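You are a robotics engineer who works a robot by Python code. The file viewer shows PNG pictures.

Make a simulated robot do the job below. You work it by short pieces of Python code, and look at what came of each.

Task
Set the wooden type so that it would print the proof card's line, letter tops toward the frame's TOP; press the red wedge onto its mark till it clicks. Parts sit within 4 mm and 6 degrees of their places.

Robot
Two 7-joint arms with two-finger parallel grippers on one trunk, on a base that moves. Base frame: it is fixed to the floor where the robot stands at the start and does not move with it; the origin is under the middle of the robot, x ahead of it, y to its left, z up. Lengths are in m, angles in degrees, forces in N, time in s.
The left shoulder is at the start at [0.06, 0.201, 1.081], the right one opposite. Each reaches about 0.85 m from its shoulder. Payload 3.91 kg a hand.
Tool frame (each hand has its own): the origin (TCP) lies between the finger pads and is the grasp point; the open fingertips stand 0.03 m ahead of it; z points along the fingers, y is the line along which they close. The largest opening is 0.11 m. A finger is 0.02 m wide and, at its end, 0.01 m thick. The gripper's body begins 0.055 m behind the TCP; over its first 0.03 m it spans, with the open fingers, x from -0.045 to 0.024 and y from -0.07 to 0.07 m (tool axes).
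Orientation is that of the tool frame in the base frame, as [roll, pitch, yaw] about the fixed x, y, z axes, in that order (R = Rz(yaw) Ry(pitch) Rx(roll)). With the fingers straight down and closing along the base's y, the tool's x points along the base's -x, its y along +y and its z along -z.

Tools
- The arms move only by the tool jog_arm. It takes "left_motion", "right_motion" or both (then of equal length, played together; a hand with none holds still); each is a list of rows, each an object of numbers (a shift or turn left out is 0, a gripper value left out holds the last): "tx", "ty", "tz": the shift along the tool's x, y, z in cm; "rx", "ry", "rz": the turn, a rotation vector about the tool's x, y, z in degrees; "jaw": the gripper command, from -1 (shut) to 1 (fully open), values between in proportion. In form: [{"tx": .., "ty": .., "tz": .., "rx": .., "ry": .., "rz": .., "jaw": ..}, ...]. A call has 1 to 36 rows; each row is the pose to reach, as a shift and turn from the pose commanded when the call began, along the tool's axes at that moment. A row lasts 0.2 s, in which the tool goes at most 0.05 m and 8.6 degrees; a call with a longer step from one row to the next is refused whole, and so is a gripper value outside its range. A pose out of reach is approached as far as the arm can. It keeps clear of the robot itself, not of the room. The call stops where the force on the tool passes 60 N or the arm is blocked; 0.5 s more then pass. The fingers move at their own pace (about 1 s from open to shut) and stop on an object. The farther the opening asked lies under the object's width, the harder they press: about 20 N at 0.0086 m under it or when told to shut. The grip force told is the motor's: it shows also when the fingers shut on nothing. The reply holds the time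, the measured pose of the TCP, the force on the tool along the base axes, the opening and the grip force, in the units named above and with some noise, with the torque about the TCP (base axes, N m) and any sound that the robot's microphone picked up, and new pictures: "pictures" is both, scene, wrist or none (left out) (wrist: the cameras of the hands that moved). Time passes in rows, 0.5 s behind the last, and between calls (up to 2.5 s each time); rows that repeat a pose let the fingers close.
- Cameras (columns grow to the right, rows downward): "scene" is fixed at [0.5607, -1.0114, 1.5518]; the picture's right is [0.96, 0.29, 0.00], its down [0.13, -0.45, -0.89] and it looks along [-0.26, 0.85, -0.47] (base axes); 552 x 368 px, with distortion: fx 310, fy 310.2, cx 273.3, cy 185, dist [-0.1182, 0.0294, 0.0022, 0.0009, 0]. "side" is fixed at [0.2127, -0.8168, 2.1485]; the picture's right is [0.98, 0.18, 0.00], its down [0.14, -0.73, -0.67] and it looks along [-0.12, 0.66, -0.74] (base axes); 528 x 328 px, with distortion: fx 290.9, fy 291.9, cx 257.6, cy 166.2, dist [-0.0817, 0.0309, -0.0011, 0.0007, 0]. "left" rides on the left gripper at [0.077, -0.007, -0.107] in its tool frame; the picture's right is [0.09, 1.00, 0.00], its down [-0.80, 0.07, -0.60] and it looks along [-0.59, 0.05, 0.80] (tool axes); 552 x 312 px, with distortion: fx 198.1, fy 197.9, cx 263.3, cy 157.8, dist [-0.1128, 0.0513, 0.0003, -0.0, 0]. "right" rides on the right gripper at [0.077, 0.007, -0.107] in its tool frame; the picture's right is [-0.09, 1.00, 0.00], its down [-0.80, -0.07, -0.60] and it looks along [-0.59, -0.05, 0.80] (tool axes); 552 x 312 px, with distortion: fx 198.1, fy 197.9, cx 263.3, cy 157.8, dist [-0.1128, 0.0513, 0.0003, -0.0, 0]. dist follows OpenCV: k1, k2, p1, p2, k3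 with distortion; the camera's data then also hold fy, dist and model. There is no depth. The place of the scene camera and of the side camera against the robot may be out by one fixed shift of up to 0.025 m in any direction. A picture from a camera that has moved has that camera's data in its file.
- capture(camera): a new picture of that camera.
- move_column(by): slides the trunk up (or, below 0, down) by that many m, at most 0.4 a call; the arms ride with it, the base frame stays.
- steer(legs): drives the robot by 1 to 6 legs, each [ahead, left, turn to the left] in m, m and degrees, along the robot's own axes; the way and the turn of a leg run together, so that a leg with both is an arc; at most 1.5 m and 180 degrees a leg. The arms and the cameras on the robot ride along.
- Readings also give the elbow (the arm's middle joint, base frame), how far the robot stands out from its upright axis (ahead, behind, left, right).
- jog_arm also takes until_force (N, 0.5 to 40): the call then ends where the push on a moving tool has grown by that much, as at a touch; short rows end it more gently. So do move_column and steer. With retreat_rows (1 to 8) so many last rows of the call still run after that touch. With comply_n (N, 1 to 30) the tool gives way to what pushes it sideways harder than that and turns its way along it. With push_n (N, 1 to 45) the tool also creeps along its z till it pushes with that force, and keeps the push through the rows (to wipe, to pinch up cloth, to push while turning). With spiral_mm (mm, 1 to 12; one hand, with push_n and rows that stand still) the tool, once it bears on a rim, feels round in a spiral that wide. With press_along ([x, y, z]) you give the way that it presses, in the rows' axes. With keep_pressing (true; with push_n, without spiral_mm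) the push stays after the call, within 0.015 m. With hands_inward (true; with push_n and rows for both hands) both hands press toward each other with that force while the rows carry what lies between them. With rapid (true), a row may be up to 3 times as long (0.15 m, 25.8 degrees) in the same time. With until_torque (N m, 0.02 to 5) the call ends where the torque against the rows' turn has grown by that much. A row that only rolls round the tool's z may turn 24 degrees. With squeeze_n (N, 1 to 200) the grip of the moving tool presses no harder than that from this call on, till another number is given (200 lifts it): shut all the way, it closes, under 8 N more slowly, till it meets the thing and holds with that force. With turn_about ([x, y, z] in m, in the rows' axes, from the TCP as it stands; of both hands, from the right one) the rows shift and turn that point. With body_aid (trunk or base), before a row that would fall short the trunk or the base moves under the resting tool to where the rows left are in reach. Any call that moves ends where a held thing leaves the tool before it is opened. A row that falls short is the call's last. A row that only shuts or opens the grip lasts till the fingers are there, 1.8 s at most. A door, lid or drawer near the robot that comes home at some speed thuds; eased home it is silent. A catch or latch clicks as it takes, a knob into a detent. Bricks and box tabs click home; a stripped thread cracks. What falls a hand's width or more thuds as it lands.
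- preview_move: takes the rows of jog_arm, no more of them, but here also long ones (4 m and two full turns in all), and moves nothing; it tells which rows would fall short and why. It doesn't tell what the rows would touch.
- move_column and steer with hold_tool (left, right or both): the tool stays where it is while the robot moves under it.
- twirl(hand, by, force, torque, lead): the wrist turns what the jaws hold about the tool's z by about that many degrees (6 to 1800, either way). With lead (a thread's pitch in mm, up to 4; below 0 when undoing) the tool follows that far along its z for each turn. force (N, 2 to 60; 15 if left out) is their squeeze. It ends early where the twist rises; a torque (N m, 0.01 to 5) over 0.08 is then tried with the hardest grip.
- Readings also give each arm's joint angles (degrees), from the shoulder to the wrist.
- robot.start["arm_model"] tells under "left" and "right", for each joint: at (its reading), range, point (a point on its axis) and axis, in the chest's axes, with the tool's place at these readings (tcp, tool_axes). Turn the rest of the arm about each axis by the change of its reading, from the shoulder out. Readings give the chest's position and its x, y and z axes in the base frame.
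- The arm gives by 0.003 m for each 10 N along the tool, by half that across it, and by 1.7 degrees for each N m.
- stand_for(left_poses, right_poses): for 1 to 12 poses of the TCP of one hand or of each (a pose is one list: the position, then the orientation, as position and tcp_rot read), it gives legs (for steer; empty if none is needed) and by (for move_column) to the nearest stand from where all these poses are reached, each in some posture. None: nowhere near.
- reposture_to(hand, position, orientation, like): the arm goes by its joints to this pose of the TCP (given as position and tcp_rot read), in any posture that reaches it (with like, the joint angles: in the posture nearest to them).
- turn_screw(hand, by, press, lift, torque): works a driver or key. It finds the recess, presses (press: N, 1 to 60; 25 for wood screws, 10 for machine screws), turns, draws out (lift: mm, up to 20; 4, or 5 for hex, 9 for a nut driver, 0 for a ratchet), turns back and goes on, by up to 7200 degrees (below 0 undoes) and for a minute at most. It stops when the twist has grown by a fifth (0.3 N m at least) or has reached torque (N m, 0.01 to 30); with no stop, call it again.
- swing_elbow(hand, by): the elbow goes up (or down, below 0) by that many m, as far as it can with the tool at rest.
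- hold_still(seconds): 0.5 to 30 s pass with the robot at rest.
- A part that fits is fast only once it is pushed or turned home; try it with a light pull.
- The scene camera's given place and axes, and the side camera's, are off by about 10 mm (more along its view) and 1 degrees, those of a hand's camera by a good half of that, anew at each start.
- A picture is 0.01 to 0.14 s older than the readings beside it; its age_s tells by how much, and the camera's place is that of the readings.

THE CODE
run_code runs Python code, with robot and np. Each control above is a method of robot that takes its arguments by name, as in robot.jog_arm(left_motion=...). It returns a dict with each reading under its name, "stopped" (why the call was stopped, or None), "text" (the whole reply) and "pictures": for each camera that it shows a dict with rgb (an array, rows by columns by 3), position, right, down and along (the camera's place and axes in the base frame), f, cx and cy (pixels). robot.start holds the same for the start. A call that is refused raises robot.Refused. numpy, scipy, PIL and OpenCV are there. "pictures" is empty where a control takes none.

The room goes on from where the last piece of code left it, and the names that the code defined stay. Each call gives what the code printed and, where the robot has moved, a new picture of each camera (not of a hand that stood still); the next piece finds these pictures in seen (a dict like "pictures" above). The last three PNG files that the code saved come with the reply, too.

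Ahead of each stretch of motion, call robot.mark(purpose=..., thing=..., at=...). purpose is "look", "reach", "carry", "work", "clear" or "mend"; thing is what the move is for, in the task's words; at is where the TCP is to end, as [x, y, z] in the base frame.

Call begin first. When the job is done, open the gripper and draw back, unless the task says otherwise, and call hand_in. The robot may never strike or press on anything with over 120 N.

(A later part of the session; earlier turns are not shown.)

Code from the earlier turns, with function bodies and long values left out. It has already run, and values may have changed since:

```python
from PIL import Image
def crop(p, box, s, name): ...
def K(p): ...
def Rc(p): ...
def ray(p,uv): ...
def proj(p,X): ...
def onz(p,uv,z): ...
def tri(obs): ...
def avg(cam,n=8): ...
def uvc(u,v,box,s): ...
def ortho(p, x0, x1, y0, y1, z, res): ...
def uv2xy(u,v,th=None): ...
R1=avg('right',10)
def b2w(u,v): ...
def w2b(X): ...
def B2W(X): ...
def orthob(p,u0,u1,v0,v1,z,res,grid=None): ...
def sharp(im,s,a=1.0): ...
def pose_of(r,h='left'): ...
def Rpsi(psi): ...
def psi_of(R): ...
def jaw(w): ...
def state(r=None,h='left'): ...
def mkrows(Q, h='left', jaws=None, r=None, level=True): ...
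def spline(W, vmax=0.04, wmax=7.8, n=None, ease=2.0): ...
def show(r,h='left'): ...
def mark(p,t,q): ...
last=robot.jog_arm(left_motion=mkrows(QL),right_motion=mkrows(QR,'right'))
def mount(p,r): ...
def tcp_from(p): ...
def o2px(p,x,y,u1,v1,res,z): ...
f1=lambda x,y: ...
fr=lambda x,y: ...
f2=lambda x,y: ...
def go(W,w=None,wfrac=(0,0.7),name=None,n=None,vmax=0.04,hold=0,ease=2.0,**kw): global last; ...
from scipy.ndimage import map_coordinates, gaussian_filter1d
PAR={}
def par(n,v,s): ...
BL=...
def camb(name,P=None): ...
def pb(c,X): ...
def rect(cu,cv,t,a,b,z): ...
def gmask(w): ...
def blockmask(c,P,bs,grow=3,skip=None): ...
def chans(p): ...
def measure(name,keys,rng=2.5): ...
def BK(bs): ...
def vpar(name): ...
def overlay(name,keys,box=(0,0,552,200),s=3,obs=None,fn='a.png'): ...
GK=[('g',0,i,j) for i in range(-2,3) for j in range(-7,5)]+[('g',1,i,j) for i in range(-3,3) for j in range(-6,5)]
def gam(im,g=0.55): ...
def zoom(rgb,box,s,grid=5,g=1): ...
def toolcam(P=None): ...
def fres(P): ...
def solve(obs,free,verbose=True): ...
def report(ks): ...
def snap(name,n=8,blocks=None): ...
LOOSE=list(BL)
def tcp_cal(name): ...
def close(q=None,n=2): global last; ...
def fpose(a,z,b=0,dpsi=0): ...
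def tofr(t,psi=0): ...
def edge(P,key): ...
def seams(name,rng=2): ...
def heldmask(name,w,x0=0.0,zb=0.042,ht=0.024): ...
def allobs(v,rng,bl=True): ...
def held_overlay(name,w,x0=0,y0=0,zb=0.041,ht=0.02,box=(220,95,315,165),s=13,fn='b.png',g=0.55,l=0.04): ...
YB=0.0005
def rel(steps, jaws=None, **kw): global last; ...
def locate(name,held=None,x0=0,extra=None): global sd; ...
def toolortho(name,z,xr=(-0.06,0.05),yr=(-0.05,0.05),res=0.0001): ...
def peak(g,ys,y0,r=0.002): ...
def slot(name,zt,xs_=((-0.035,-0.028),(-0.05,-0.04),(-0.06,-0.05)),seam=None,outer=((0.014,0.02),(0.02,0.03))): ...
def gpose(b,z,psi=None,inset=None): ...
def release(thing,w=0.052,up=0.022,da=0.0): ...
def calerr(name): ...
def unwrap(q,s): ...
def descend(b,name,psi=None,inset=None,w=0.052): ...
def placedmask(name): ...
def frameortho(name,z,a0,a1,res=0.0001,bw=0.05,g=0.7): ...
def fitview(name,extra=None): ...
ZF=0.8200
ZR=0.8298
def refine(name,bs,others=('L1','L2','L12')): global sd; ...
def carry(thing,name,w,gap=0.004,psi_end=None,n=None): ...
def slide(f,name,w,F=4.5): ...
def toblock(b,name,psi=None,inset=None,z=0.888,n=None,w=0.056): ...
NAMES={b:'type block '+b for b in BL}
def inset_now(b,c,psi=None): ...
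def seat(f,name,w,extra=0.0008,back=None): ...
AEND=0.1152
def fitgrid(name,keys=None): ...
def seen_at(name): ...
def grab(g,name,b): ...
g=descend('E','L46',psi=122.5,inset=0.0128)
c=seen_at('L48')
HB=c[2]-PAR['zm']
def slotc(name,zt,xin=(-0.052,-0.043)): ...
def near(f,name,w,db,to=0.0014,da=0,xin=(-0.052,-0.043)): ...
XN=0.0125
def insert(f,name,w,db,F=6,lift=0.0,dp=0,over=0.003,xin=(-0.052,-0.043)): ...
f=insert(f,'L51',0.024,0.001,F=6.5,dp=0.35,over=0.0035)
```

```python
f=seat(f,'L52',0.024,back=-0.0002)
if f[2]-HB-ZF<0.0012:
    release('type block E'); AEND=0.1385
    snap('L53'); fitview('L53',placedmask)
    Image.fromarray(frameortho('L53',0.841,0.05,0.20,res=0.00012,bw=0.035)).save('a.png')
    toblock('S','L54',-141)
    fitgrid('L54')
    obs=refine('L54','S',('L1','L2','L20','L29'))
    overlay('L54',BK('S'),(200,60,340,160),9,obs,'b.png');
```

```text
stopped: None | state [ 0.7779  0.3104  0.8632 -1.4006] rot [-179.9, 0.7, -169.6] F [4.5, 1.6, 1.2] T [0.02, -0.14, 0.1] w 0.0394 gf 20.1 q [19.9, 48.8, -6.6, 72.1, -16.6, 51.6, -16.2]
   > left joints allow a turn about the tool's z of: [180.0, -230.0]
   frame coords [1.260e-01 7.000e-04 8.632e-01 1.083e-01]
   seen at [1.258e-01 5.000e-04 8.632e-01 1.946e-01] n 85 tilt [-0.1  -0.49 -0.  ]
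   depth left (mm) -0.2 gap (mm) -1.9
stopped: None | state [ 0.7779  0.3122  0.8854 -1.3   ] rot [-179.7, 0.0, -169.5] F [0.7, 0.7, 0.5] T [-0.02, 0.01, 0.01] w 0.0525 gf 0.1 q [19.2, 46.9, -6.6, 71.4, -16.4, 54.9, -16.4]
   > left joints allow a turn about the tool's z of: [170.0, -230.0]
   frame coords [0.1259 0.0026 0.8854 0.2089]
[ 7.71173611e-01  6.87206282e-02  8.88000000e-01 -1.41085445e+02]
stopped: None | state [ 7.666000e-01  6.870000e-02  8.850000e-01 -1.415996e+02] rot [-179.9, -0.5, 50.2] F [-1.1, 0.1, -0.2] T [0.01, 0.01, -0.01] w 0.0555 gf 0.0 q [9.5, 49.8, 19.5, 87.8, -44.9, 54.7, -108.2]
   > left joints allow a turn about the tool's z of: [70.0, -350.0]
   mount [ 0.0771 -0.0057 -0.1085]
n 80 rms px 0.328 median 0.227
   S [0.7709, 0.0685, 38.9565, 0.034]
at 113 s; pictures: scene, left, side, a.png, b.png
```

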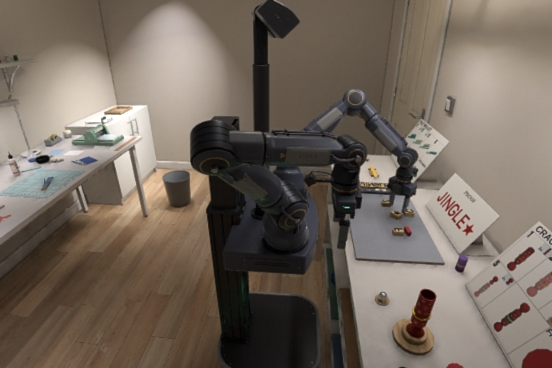

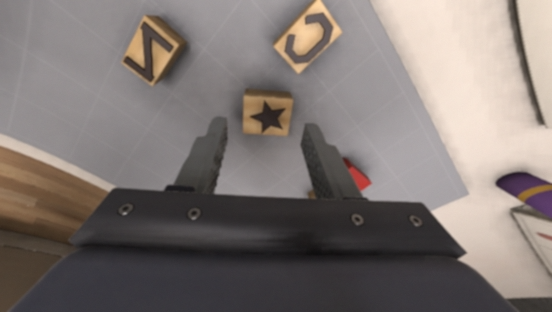

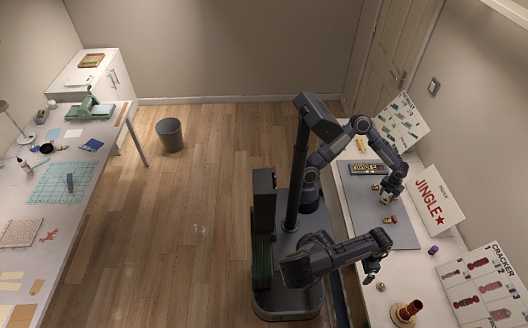

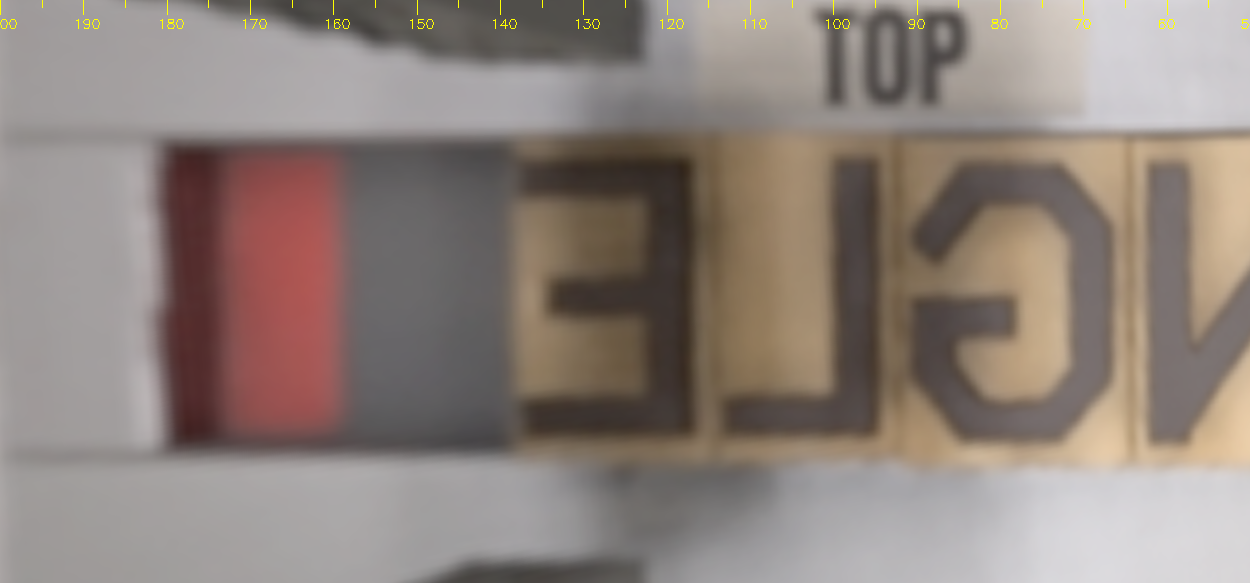

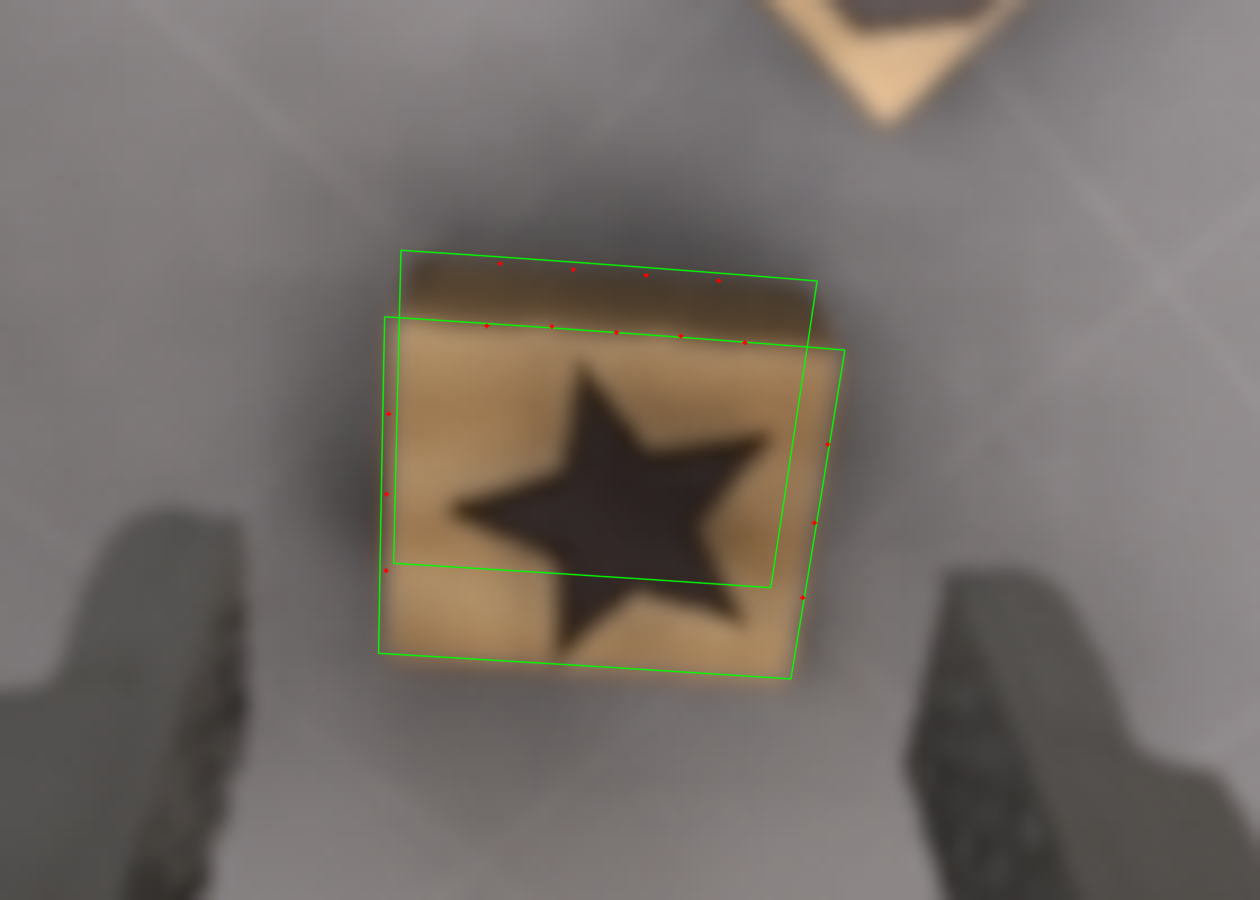

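```python
AEND=0.1385
g=descend('S','L54',psi=-141,inset=0.017); print(g)
grab(g,'L55','S')
LOOSE.remove('S'); c=seen_at('L56'); HB=c[2]-PAR['zm']
XN=inset_now('S',c,-141); print('XN',XN,'HB',HB)
held_overlay('L56',0.034,XN-0.017,YB,zb=HB,fn='b.png')
if abs(last['left_grip_width']-0.0394)<0.001:
    f=carry('type block star','L57',0.034,gap=0.005); slotc('L57',f[2],(-0.036,-0.031));
```

```text
stopped: None | state [ 7.703e-01  6.640e-02  8.534e-01 -1.409e+02] rot [179.9, 0.0, 50.9] F [0.7, 0.3, -0.5] T [0.0, -0.02, 0.0] w 0.0524 gf 0.1 q [9.9, 53.8, 18.0, 86.7, -46.2, 51.6, -107.3]
   > left joints allow a turn about the tool's z of: [70.0, -350.0]
[np.float64(0.7708523272553007), np.float64(0.06850709245669802), 0.853, np.float64(-141.04351889274508)]
   seen [ 7.718000e-01  6.790000e-02  8.528000e-01 -1.407869e+02] n 156 block pts 15
   corr [-9.000e-04  6.000e-04  2.000e-04 -2.566e-01]
stopped: None | state [ 7.702e-01  6.660e-02  8.539e-01 -1.411e+02] rot [-179.9, 0.0, 50.7] F [0.5, 0.2, 2.4] T [0.03, 0.01, -0.02] w 0.0391 gf 19.9 q [9.9, 53.8, 18.1, 86.6, -46.2, 51.9, -107.5]
   > left joints allow a turn about the tool's z of: [70.0, -350.0]
   seen [0.7717 0.0682 0.8535] -141.04 n 148
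XN 0.016576361569170615 HB 0.04307556586534034
stopped: None | state [ 0.8127  0.3108  0.8746 -1.8995] rot [-179.7, -0.2, -170.1] F [-0.4, -0.1, -0.4] T [-0.02, -0.03, 0.01] w 0.0391 gf 20.2 q [18.3, 53.3, -7.0, 61.0, -14.8, 59.3, -17.4]
   > left joints allow a turn about the tool's z of: [170.0, -220.0]
   seen at [ 0.1606  0.0018  0.8749 -0.3112] n 70 tilt [0.2  0.24 0.  ]
   slot centre, width (mm): [('in', -0.035, 1.5, 45.0), ('in', -0.05, -0.0, 43.0), ('in', -0.06, -0.65, 44.1), ('out', 0.014, -0.75, 79.1), ('out', 0.02, -0.75, 79.3)]
   above rim (mm) 2.0 gap (mm) 5.6
   slot outer [[-0.75, 79.1], [-0.75, 79.3], [-0.8, 79.4]] inner 1.9 46.4
at 121 s; pictures: scene, left, side, b.png, a.png
```

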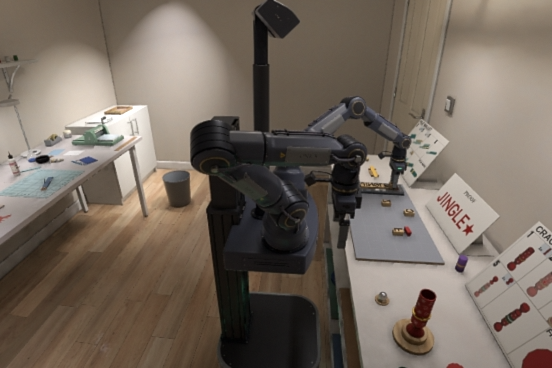

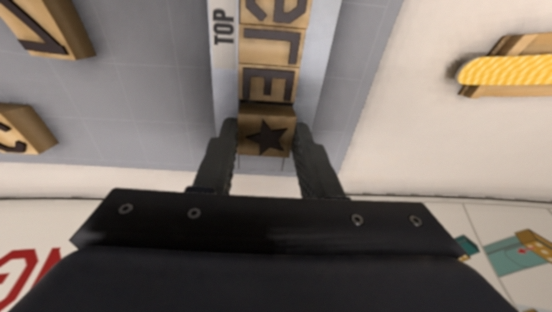

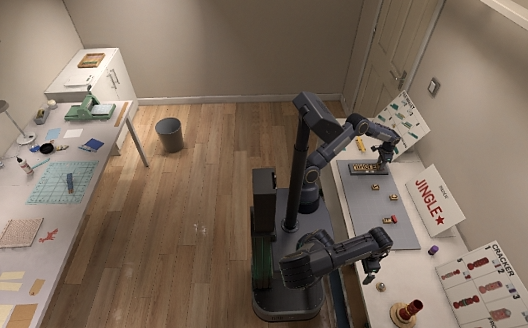

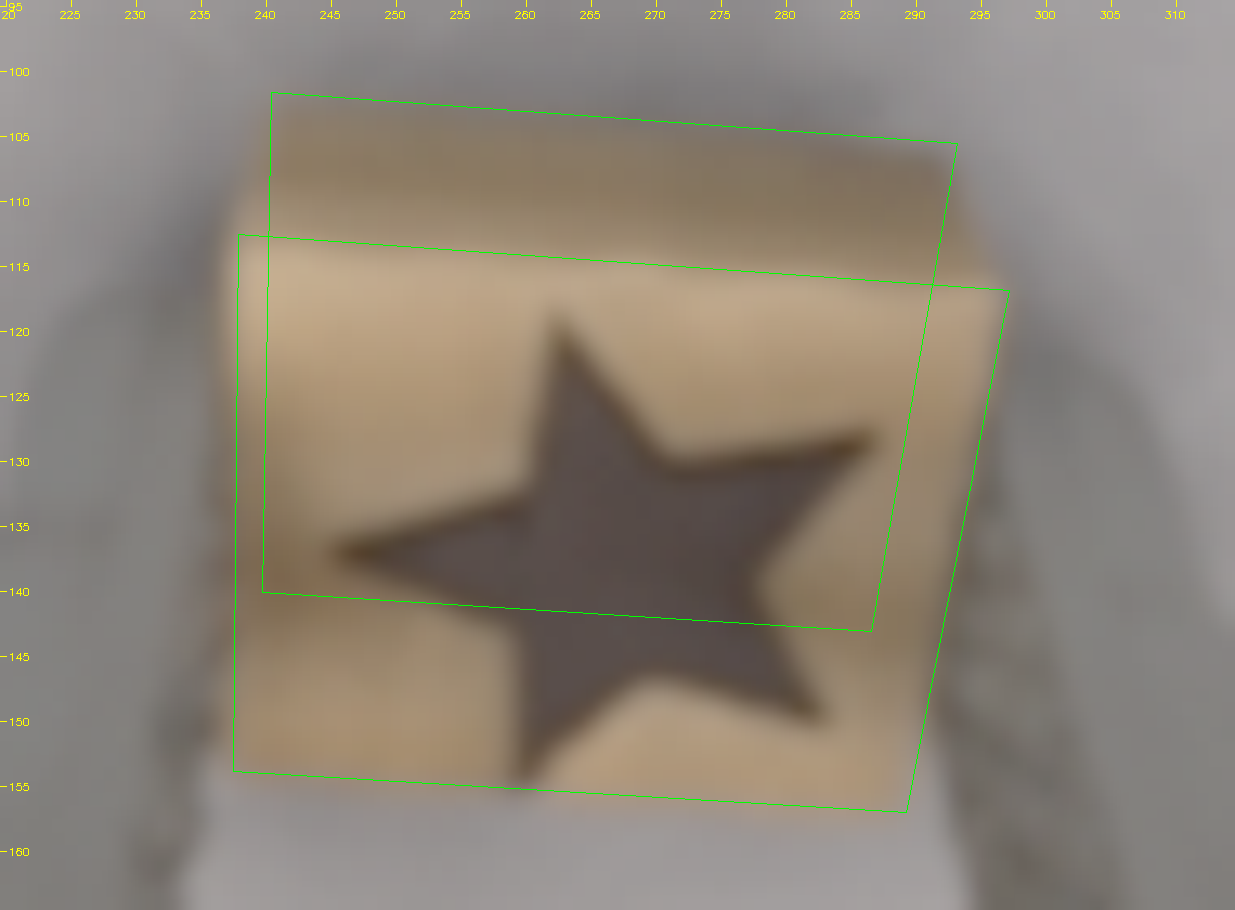

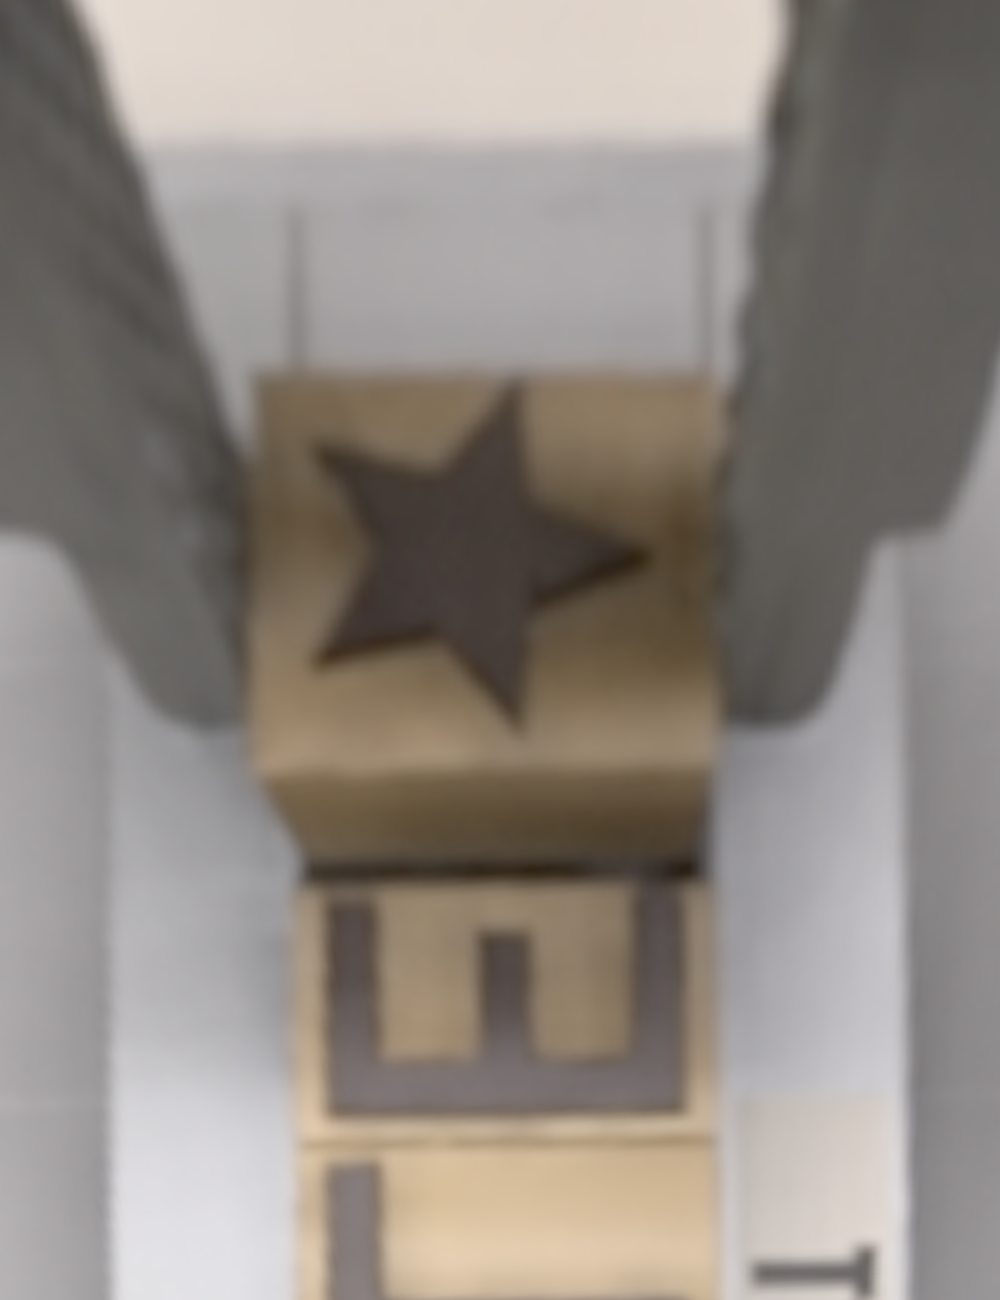

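```python
def farseam(name,zt,x=(-0.047,-0.037)):
    im,xs,ys=toolortho(name,zt-0.831,xr=(-0.07,0.06)); l=im.mean(2)
    pr=l[(xs>x[0])&(xs<x[1])].mean(0); g=gaussian_filter1d(pr,6,order=2); a,b=peak(g,ys,0.0205,0.002),peak(g,ys,-0.0205,0.002)
    print('   far seams',round((a+b)*500,2),round((a-b)*1000,2)); return (a+b)/2
farseam('L57',f[2])
f,o,i=near(f,'L58',0.034,-0.0002,to=0.0008)
i=farseam('L58',f[2]); yc=np.median(o[:,0])*0.63+0.37*i; print('yc',yc)
if abs(yc)<0.0016: f=insert(f,'L59',0.034,yc-0.0001,F=7,over=0.0035); farseam('L59',f[2])
```

```text
far seams -0.1 41.0
stopped: None | state [ 0.8128  0.3093  0.8747 -1.4995] rot [-179.7, -0.2, -169.7] F [-0.1, -0.3, -1.0] T [-0.03, 0.03, 0.02] w 0.0391 gf 19.8 q [18.1, 53.4, -7.1, 61.0, -14.8, 59.2, -16.8]
   > left joints allow a turn about the tool's z of: [170.0, -220.0]
   frame coords [1.609e-01 6.000e-04 8.747e-01 9.400e-03]
   seen at [1.608e-01 4.000e-04 8.747e-01 1.584e-01] n 72 tilt [0.23 0.31 0.  ]
   slot outer [[1.0, 79.2], [1.0, 79.2], [1.0, 79.4]] inner 1.1 43.2
   above rim (mm) 1.9 gap (mm) 5.7
   far seams 1.1 41.0
yc 0.0010369999999986002
   rows 10 db 0.0009 dz -0.0095 da -0.0092
stopped: None | state [ 0.8061  0.31    0.8654 -1.4008] rot [-179.7, 0.3, -169.6] F [5.1, 2.7, 0.1] T [0.06, -0.15, 0.04] w 0.0391 gf 19.8 q [19.4, 52.8, -5.6, 63.8, -16.5, 56.4, -15.9]
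   > left joints allow a turn about the tool's z of: [170.0, -220.0]
   frame coords [0.1542 0.0011 0.8654 0.1081]
   seen at [1.545e-01 6.000e-04 8.657e-01 2.014e-01] n 75 tilt [-0.02 -0.16 -0.  ]
   slot outer [[0.6, 79.4], [0.6, 79.6], [0.7, 79.8]] inner 0.7 43.0
   depth left (mm) 2.7 gap (mm) -0.5
   far seams 0.65 41.1
at 124 s; pictures: scene, left, side, a.png
```

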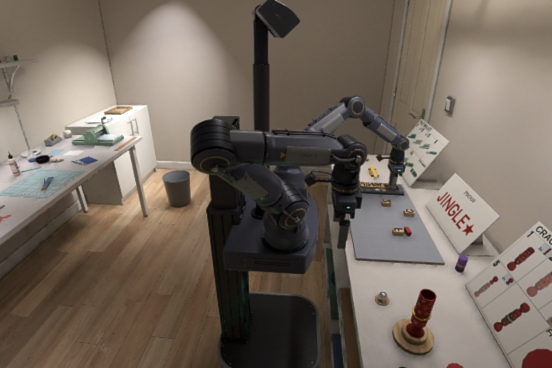

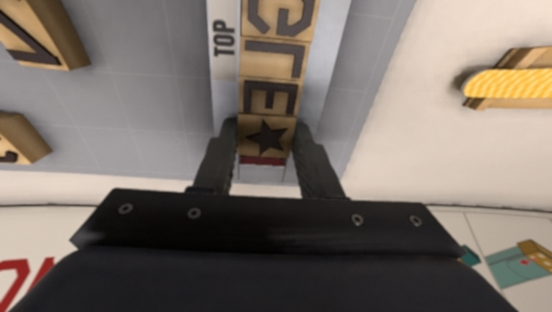

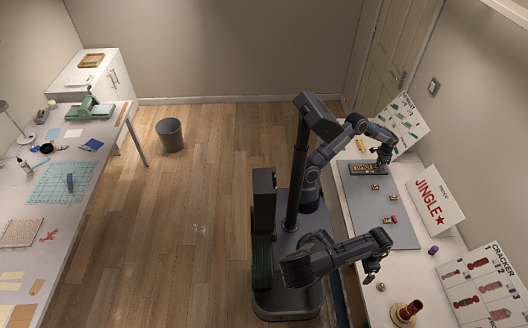

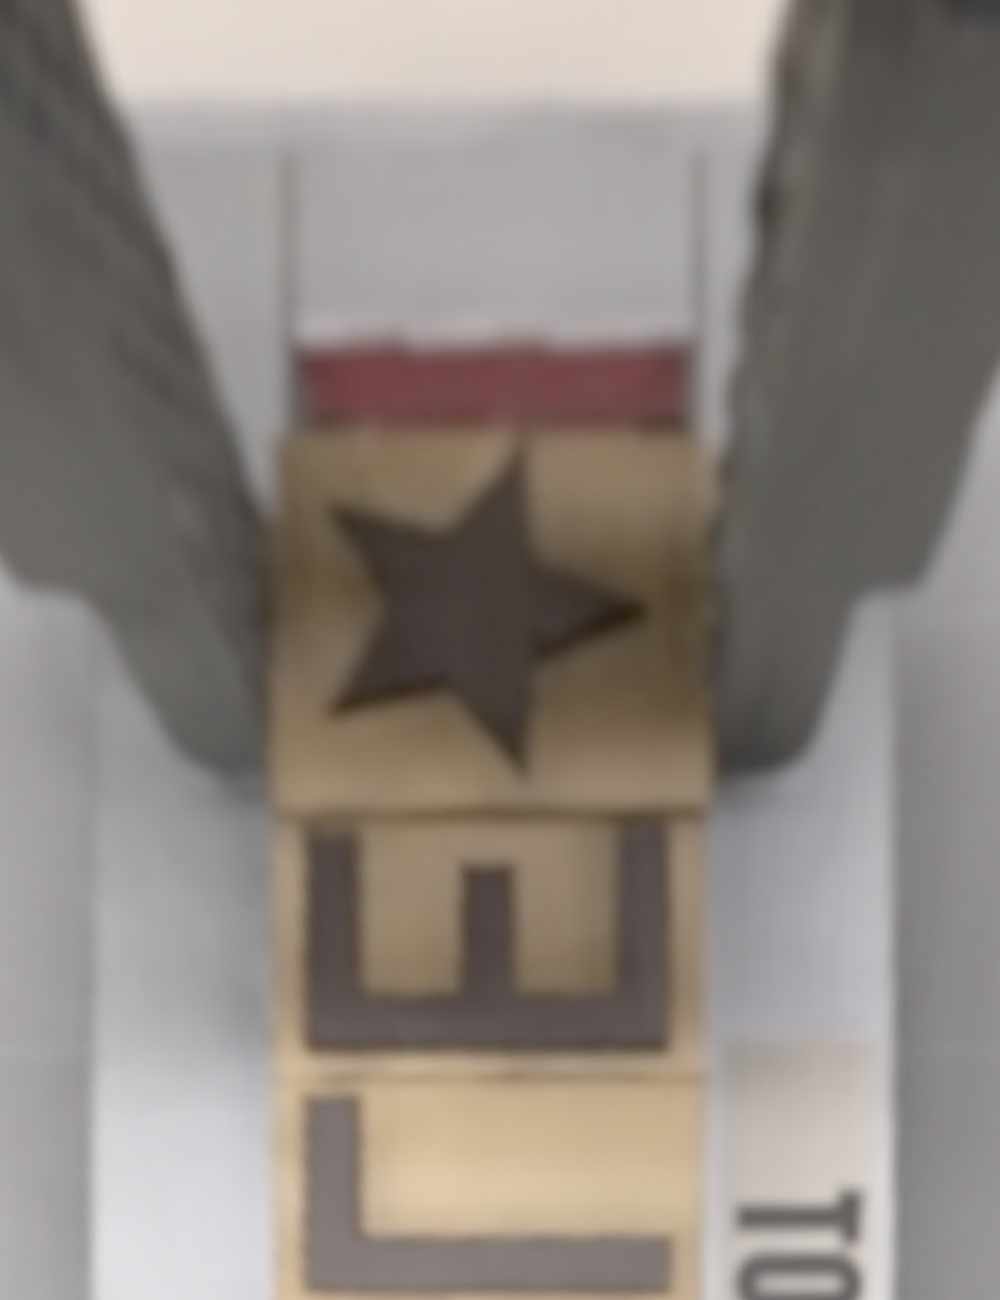

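```python
f=seat(f,'L60',0.034)
if f[2]-HB-ZF<0.0012:
    release('type block star'); AEND=0.1725
    snap('L61'); fitview('L61',placedmask)
    Image.fromarray(np.vstack([frameortho('L61',z,0.10,0.22,res=0.0001,bw=0.025) for z in(0.841,0.831)])).save('a.png')
tiles=[]
for n in('L2','L20','L22','L29','L31','L46','L48','L12'):
    c_=camb(n); uv=pb(c_,[0.783,-0.058,0.825])[0]; x,y=int(uv[0]),int(uv[1]); print(n,uv.round(),w2b(c_['position']).round(3))
    if n!='L12': tiles.append(zoom(c_['rgb'],(x-40,y-30,x+40,y+30),8,grid=10,g=0.6))
Image.fromarray(np.vstack([np.hstack(tiles[:2]),np.hstack(tiles[2:4])])).save('b.png')
Image.fromarray(np.vstack([np.hstack(tiles[4:6]),np.hstack([tiles[6],zoom(R1['rgb'],(266,148,346,208),8,grid=10,g=0.6)])])).save('c.png')
```

```text
stopped: None | state [ 0.8064  0.3096  0.8639 -1.4007] rot [-179.6, 0.2, -169.6] F [4.9, 0.7, 1.3] T [-0.02, -0.09, 0.03] w 0.0393 gf 20.0 q [19.6, 53.3, -5.6, 63.4, -16.4, 56.5, -16.0]
   > left joints allow a turn about the tool's z of: [170.0, -220.0]
   frame coords [1.545e-01 7.000e-04 8.639e-01 1.082e-01]
   seen at [1.545e-01 8.000e-04 8.636e-01 1.983e-01] n 75 tilt [ 0.04 -0.11  0.  ]
   depth left (mm) 0.5 gap (mm) -0.6
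stopped: None | state [ 0.8046  0.3076  0.8836 -1.4003] rot [-179.6, 0.1, -169.6] F [-0.6, 0.2, 0.2] T [0.01, -0.02, -0.03] w 0.052 gf 0.0 q [18.8, 51.0, -5.6, 64.0, -16.3, 58.5, -16.0]
   > left joints allow a turn about the tool's z of: [170.0, -220.0]
   frame coords [ 0.1528 -0.0014  0.8836  0.1086]
L2 [ 61. 106.] [0.647 0.21  1.085]
L20 [372. 115.] [ 0.727 -0.172  0.988]
L22 [390. 142.] [ 0.726 -0.174  0.952]
L29 [330.  57.] [ 0.767 -0.115  0.99 ]
L31 [351.  59.] [ 0.77  -0.115  0.953]
L46 [ 99. 129.] [ 0.712 -0.222  0.988]
L48 [ 73. 150.] [ 0.712 -0.221  0.954]
L12 [332. 195.] [ 0.59  -0.093  0.987]
at 127 s; pictures: scene, left, side, a.png, b.png, c.png
```

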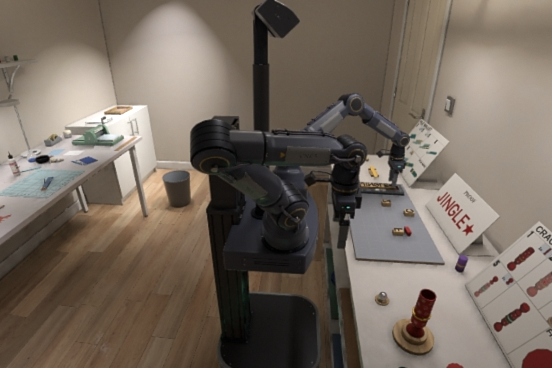

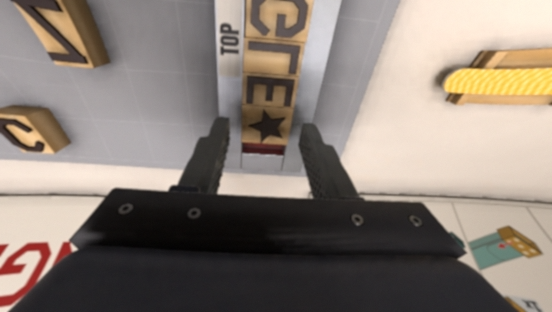

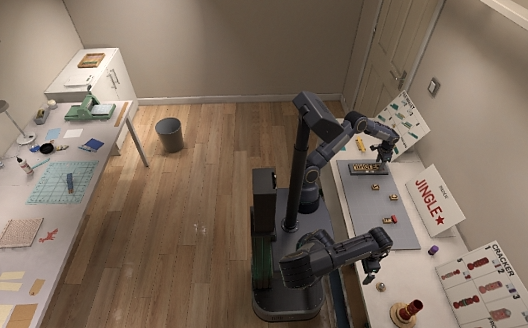

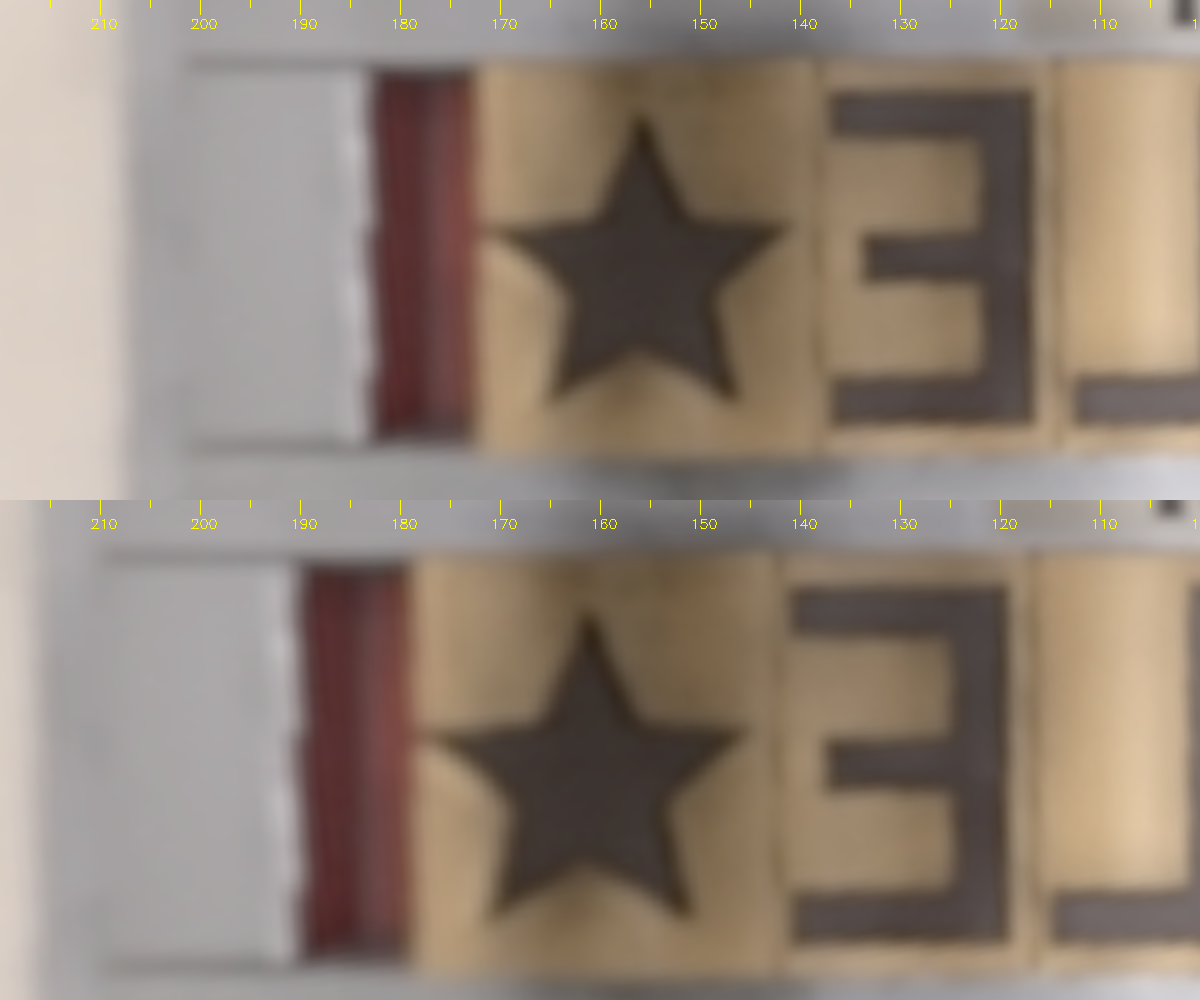

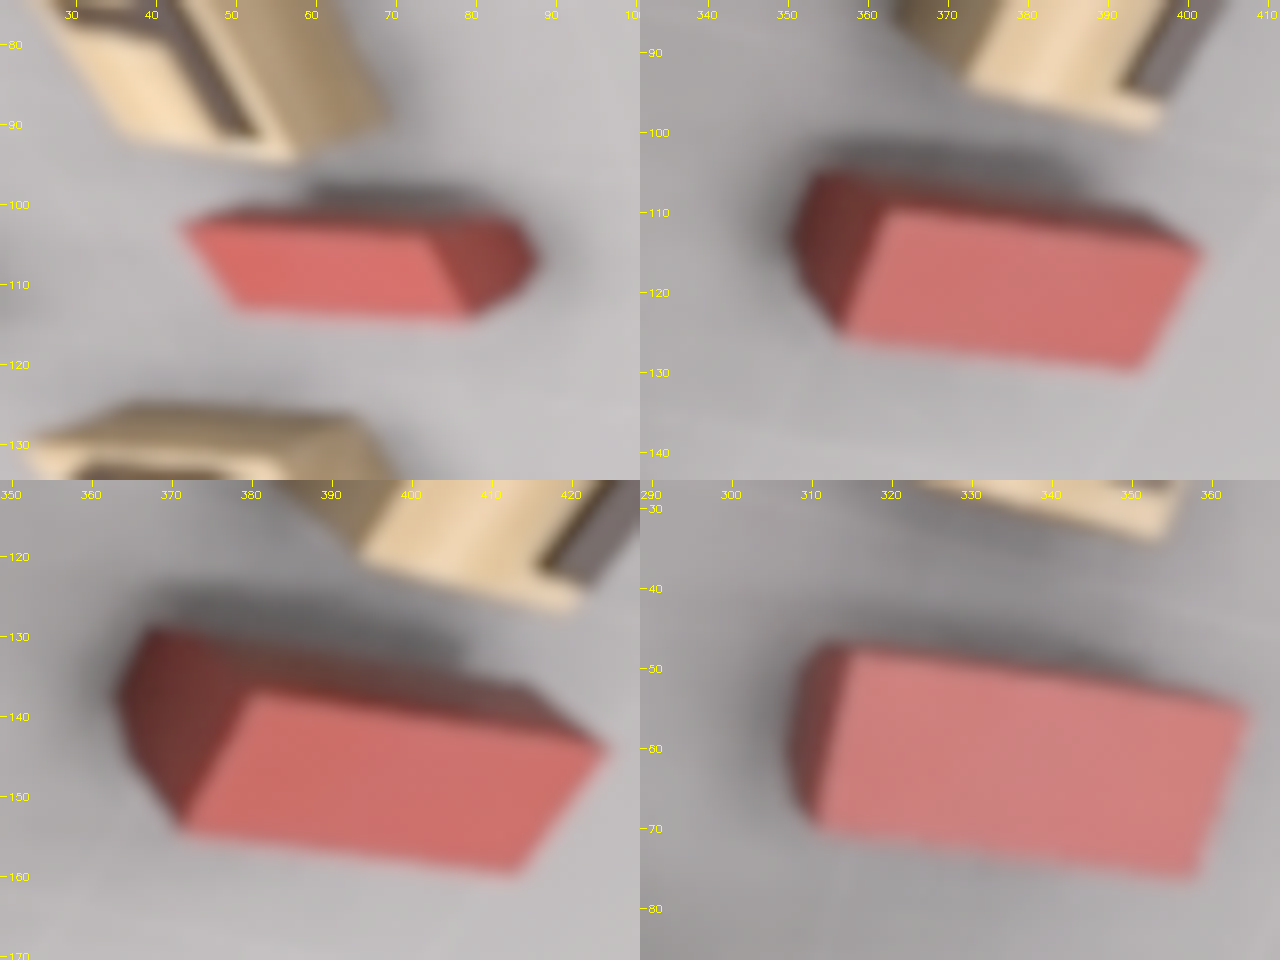

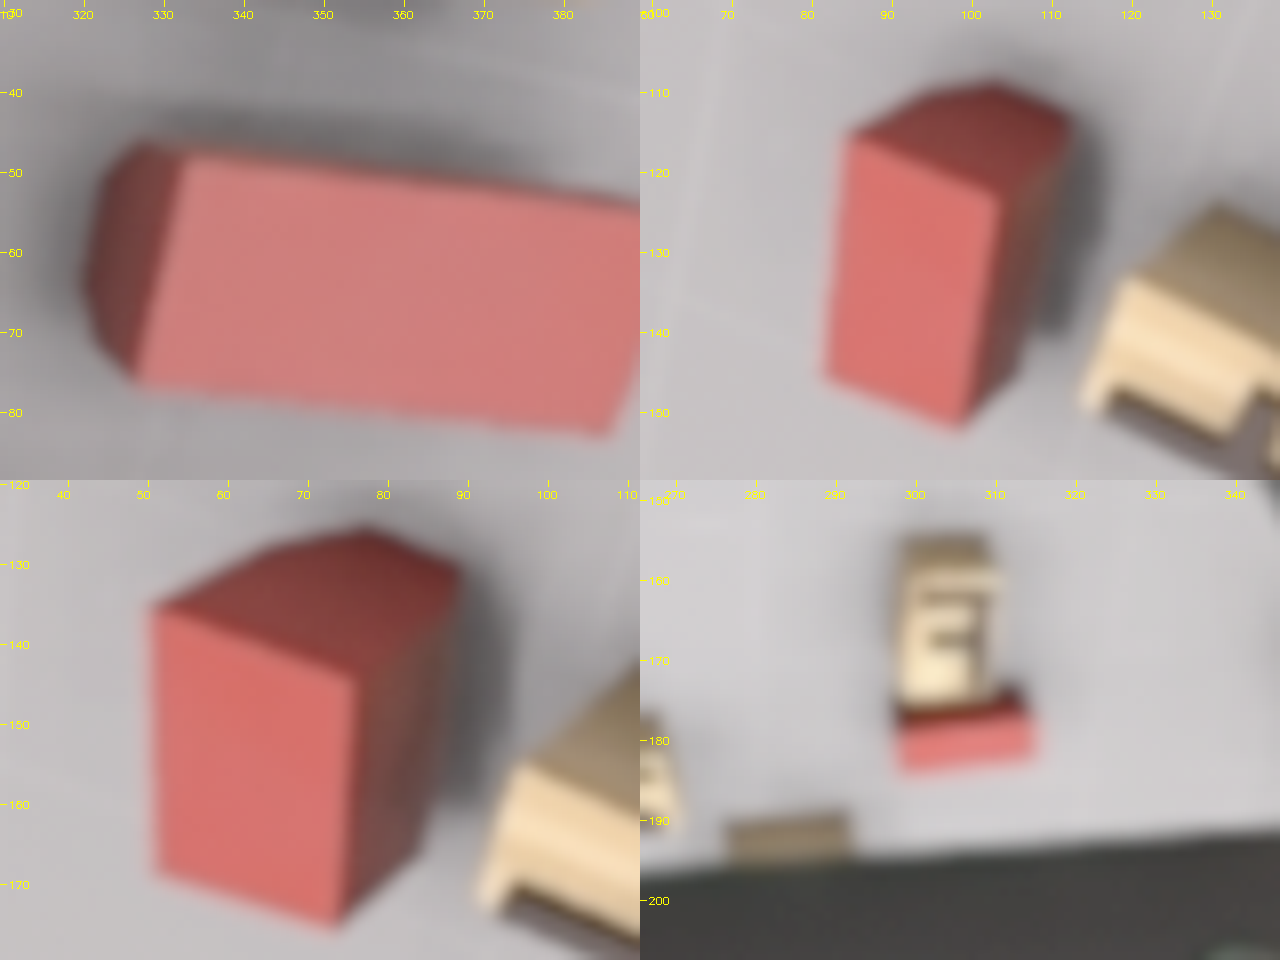

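```python
WP=dict(A={'L2':(43,102.3),'L20':(362.7,109.5),'L22':(379.8,136.7),'L29':(315,48),'L31':(333,48),'L46':(103.5,123.3),'L48':(76,144.5)},
B={'L2':(73.8,103.8),'L20':(402.3,115),'L22':(424.7,144.3),'L29':(365,55),'L46':(99,152.5),'L48':(73.7,176)},
C={'L2':(79.5,114.7),'L20':(394,130),'L22':(413.2,160.3),'L29':(358,76.5),'L31':(386,83),'L46':(81.3,145.7),'L48':(51,168.8)},
D={'L2':(50,113),'L20':(356.5,125.7),'L22':(371,154),'L29':(310.5,69.7),'L31':(326.3,76.5),'L46':(84.3,115.5),'L48':(50.3,135.3)},
nb={'L22':(367.3,128.7),'L48':(89.5,131),'L46':(112.7,113.3),'L20':(353.3,104.8)},
fb={'L22':(362.8,137.5),'L48':(77.5,125.3),'L46':(103,108.5),'L20':(350,113),'L31':(319.7,63.5)},
fs={'L22':(365,145),'L48':(64.5,128),'L46':(94.3,110.3),'L31':(321.5,71.5)},
ns={'L31':(327,45.8),'L29':(311.5,46.3),'L48':(87.5,136),'L22':(373,130.3)})
WX={}
for k,o in WP.items():
    X,e=tri([(camb(n),uv) for n,uv in o.items()]); WX[k]=w2b(X); print(k,WX[k].round(4),np.abs(e).max())
ctr=np.mean([WX[k] for k in 'ABCD'],0); ax=(WX['B']-WX['A']+WX['C']-WX['D'])/2; ay=(WX['D']-WX['A']+WX['C']-WX['B'])/2
wpsi=np.degrees(np.arctan2(-ax[0],ax[1])); print(ctr,np.linalg.norm(ax),np.linalg.norm(ay),wpsi,'height',ctr[2]-PAR['zm'])
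ex=np.array([np.cos(np.radians(wpsi)),np.sin(np.radians(wpsi)),0]); ey=np.array([-ex[1],ex[0],0])
for k in WX: d=WX[k]-ctr; print(k,np.round([d@ex*1000,d@ey*1000,(WX[k][2]-PAR['zm'])*1000],1))
print([round(PAR['F'+x],4) for x in 'uvtw'])
```

```text
A [ 0.7786 -0.0728  0.8304] 0.5
B [ 0.7757 -0.0341  0.8307] 0.6
C [ 0.7915 -0.0331  0.8311] 0.4
D [ 0.7939 -0.0719  0.8312] 0.5
nb [ 0.7815 -0.0729  0.8121] 0.3
fb [ 0.7905 -0.0721  0.8115] 0.2
fs [ 0.7937 -0.0717  0.8192] 0.7
ns [ 0.7789 -0.0728  0.8186] 0.6
[ 0.78493016 -0.05297359  0.83085781] 0.038864676382934345 0.015581329746615916 3.8949905747779727 height 0.020468221907762985
A [ -7.7 -19.4  20. ]
B [-7.9 19.4 20.3]
C [ 7.9 19.4 20.7]
D [  7.7 -19.5  20.8]
nb [ -4.8 -19.6   1.7]
fb [  4.3 -19.5   1.1]
fs [  7.5 -19.3   8.8]
ns [ -7.4 -19.4   8.2]
[np.float64(0.7451), np.float64(-0.06), np.float64(88.3654), np.float64(0.0239)]
at 127 s; pictures: none, as the robot has not moved
```

```python
for x,v in zip('uvtw',(ctr[0],ctr[1],wpsi,0.0158)): par('W'+x,float(v),0.001)
NAMES['W']='red wedge'; BLW=dict(BL); 
_blocks=list(LOOSE); LOOSE.append('W')
toblock('W','L62',inset=0.012)
fitgrid('L62')
overlay('L62',BK('W'),(200,60,340,160),9,None,'a.png')
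g=descend('W','L62',inset=0.012); print(g)
c=seen_at('L63'); d=unwrap(g,c)-c; print('corr',d.round(4))
overlay('L63',BK('W'),(200,70,340,170),9,None,'b.png');
```

```text
[ 0.78902069 -0.05269509  0.888       3.89499057]
stopped: None | state [ 0.7878 -0.0504  0.8839  3.8987] rot [179.5, -0.3, -164.3] F [0.3, 0.5, -0.4] T [0.02, 0.0, -0.02] w 0.0558 gf 0.0 q [-20.5, 58.5, -8.1, 76.4, -16.0, 52.5, 30.2]
   > left joints allow a turn about the tool's z of: [230.0, -180.0]
   mount [ 0.0772 -0.0067 -0.1076]
stopped: None | state [ 0.7888 -0.0507  0.8535  3.9001] rot [179.9, 0.1, -164.3] F [0.5, -0.6, -0.5] T [-0.03, 0.04, 0.01] w 0.0526 gf 0.0 q [-19.5, 61.6, -8.3, 76.6, -16.2, 48.4, 30.3]
   > left joints allow a turn about the tool's z of: [230.0, -180.0]
[np.float64(0.7890206924709042), np.float64(-0.05269508754747241), 0.853, 3.8949905747779727]
   seen [ 0.7894 -0.0513  0.8538] 4.02 n 208
corr [-0.0003 -0.0014 -0.0008 -0.1256]
at 131 s; pictures: scene, left, side, a.png, b.png
```

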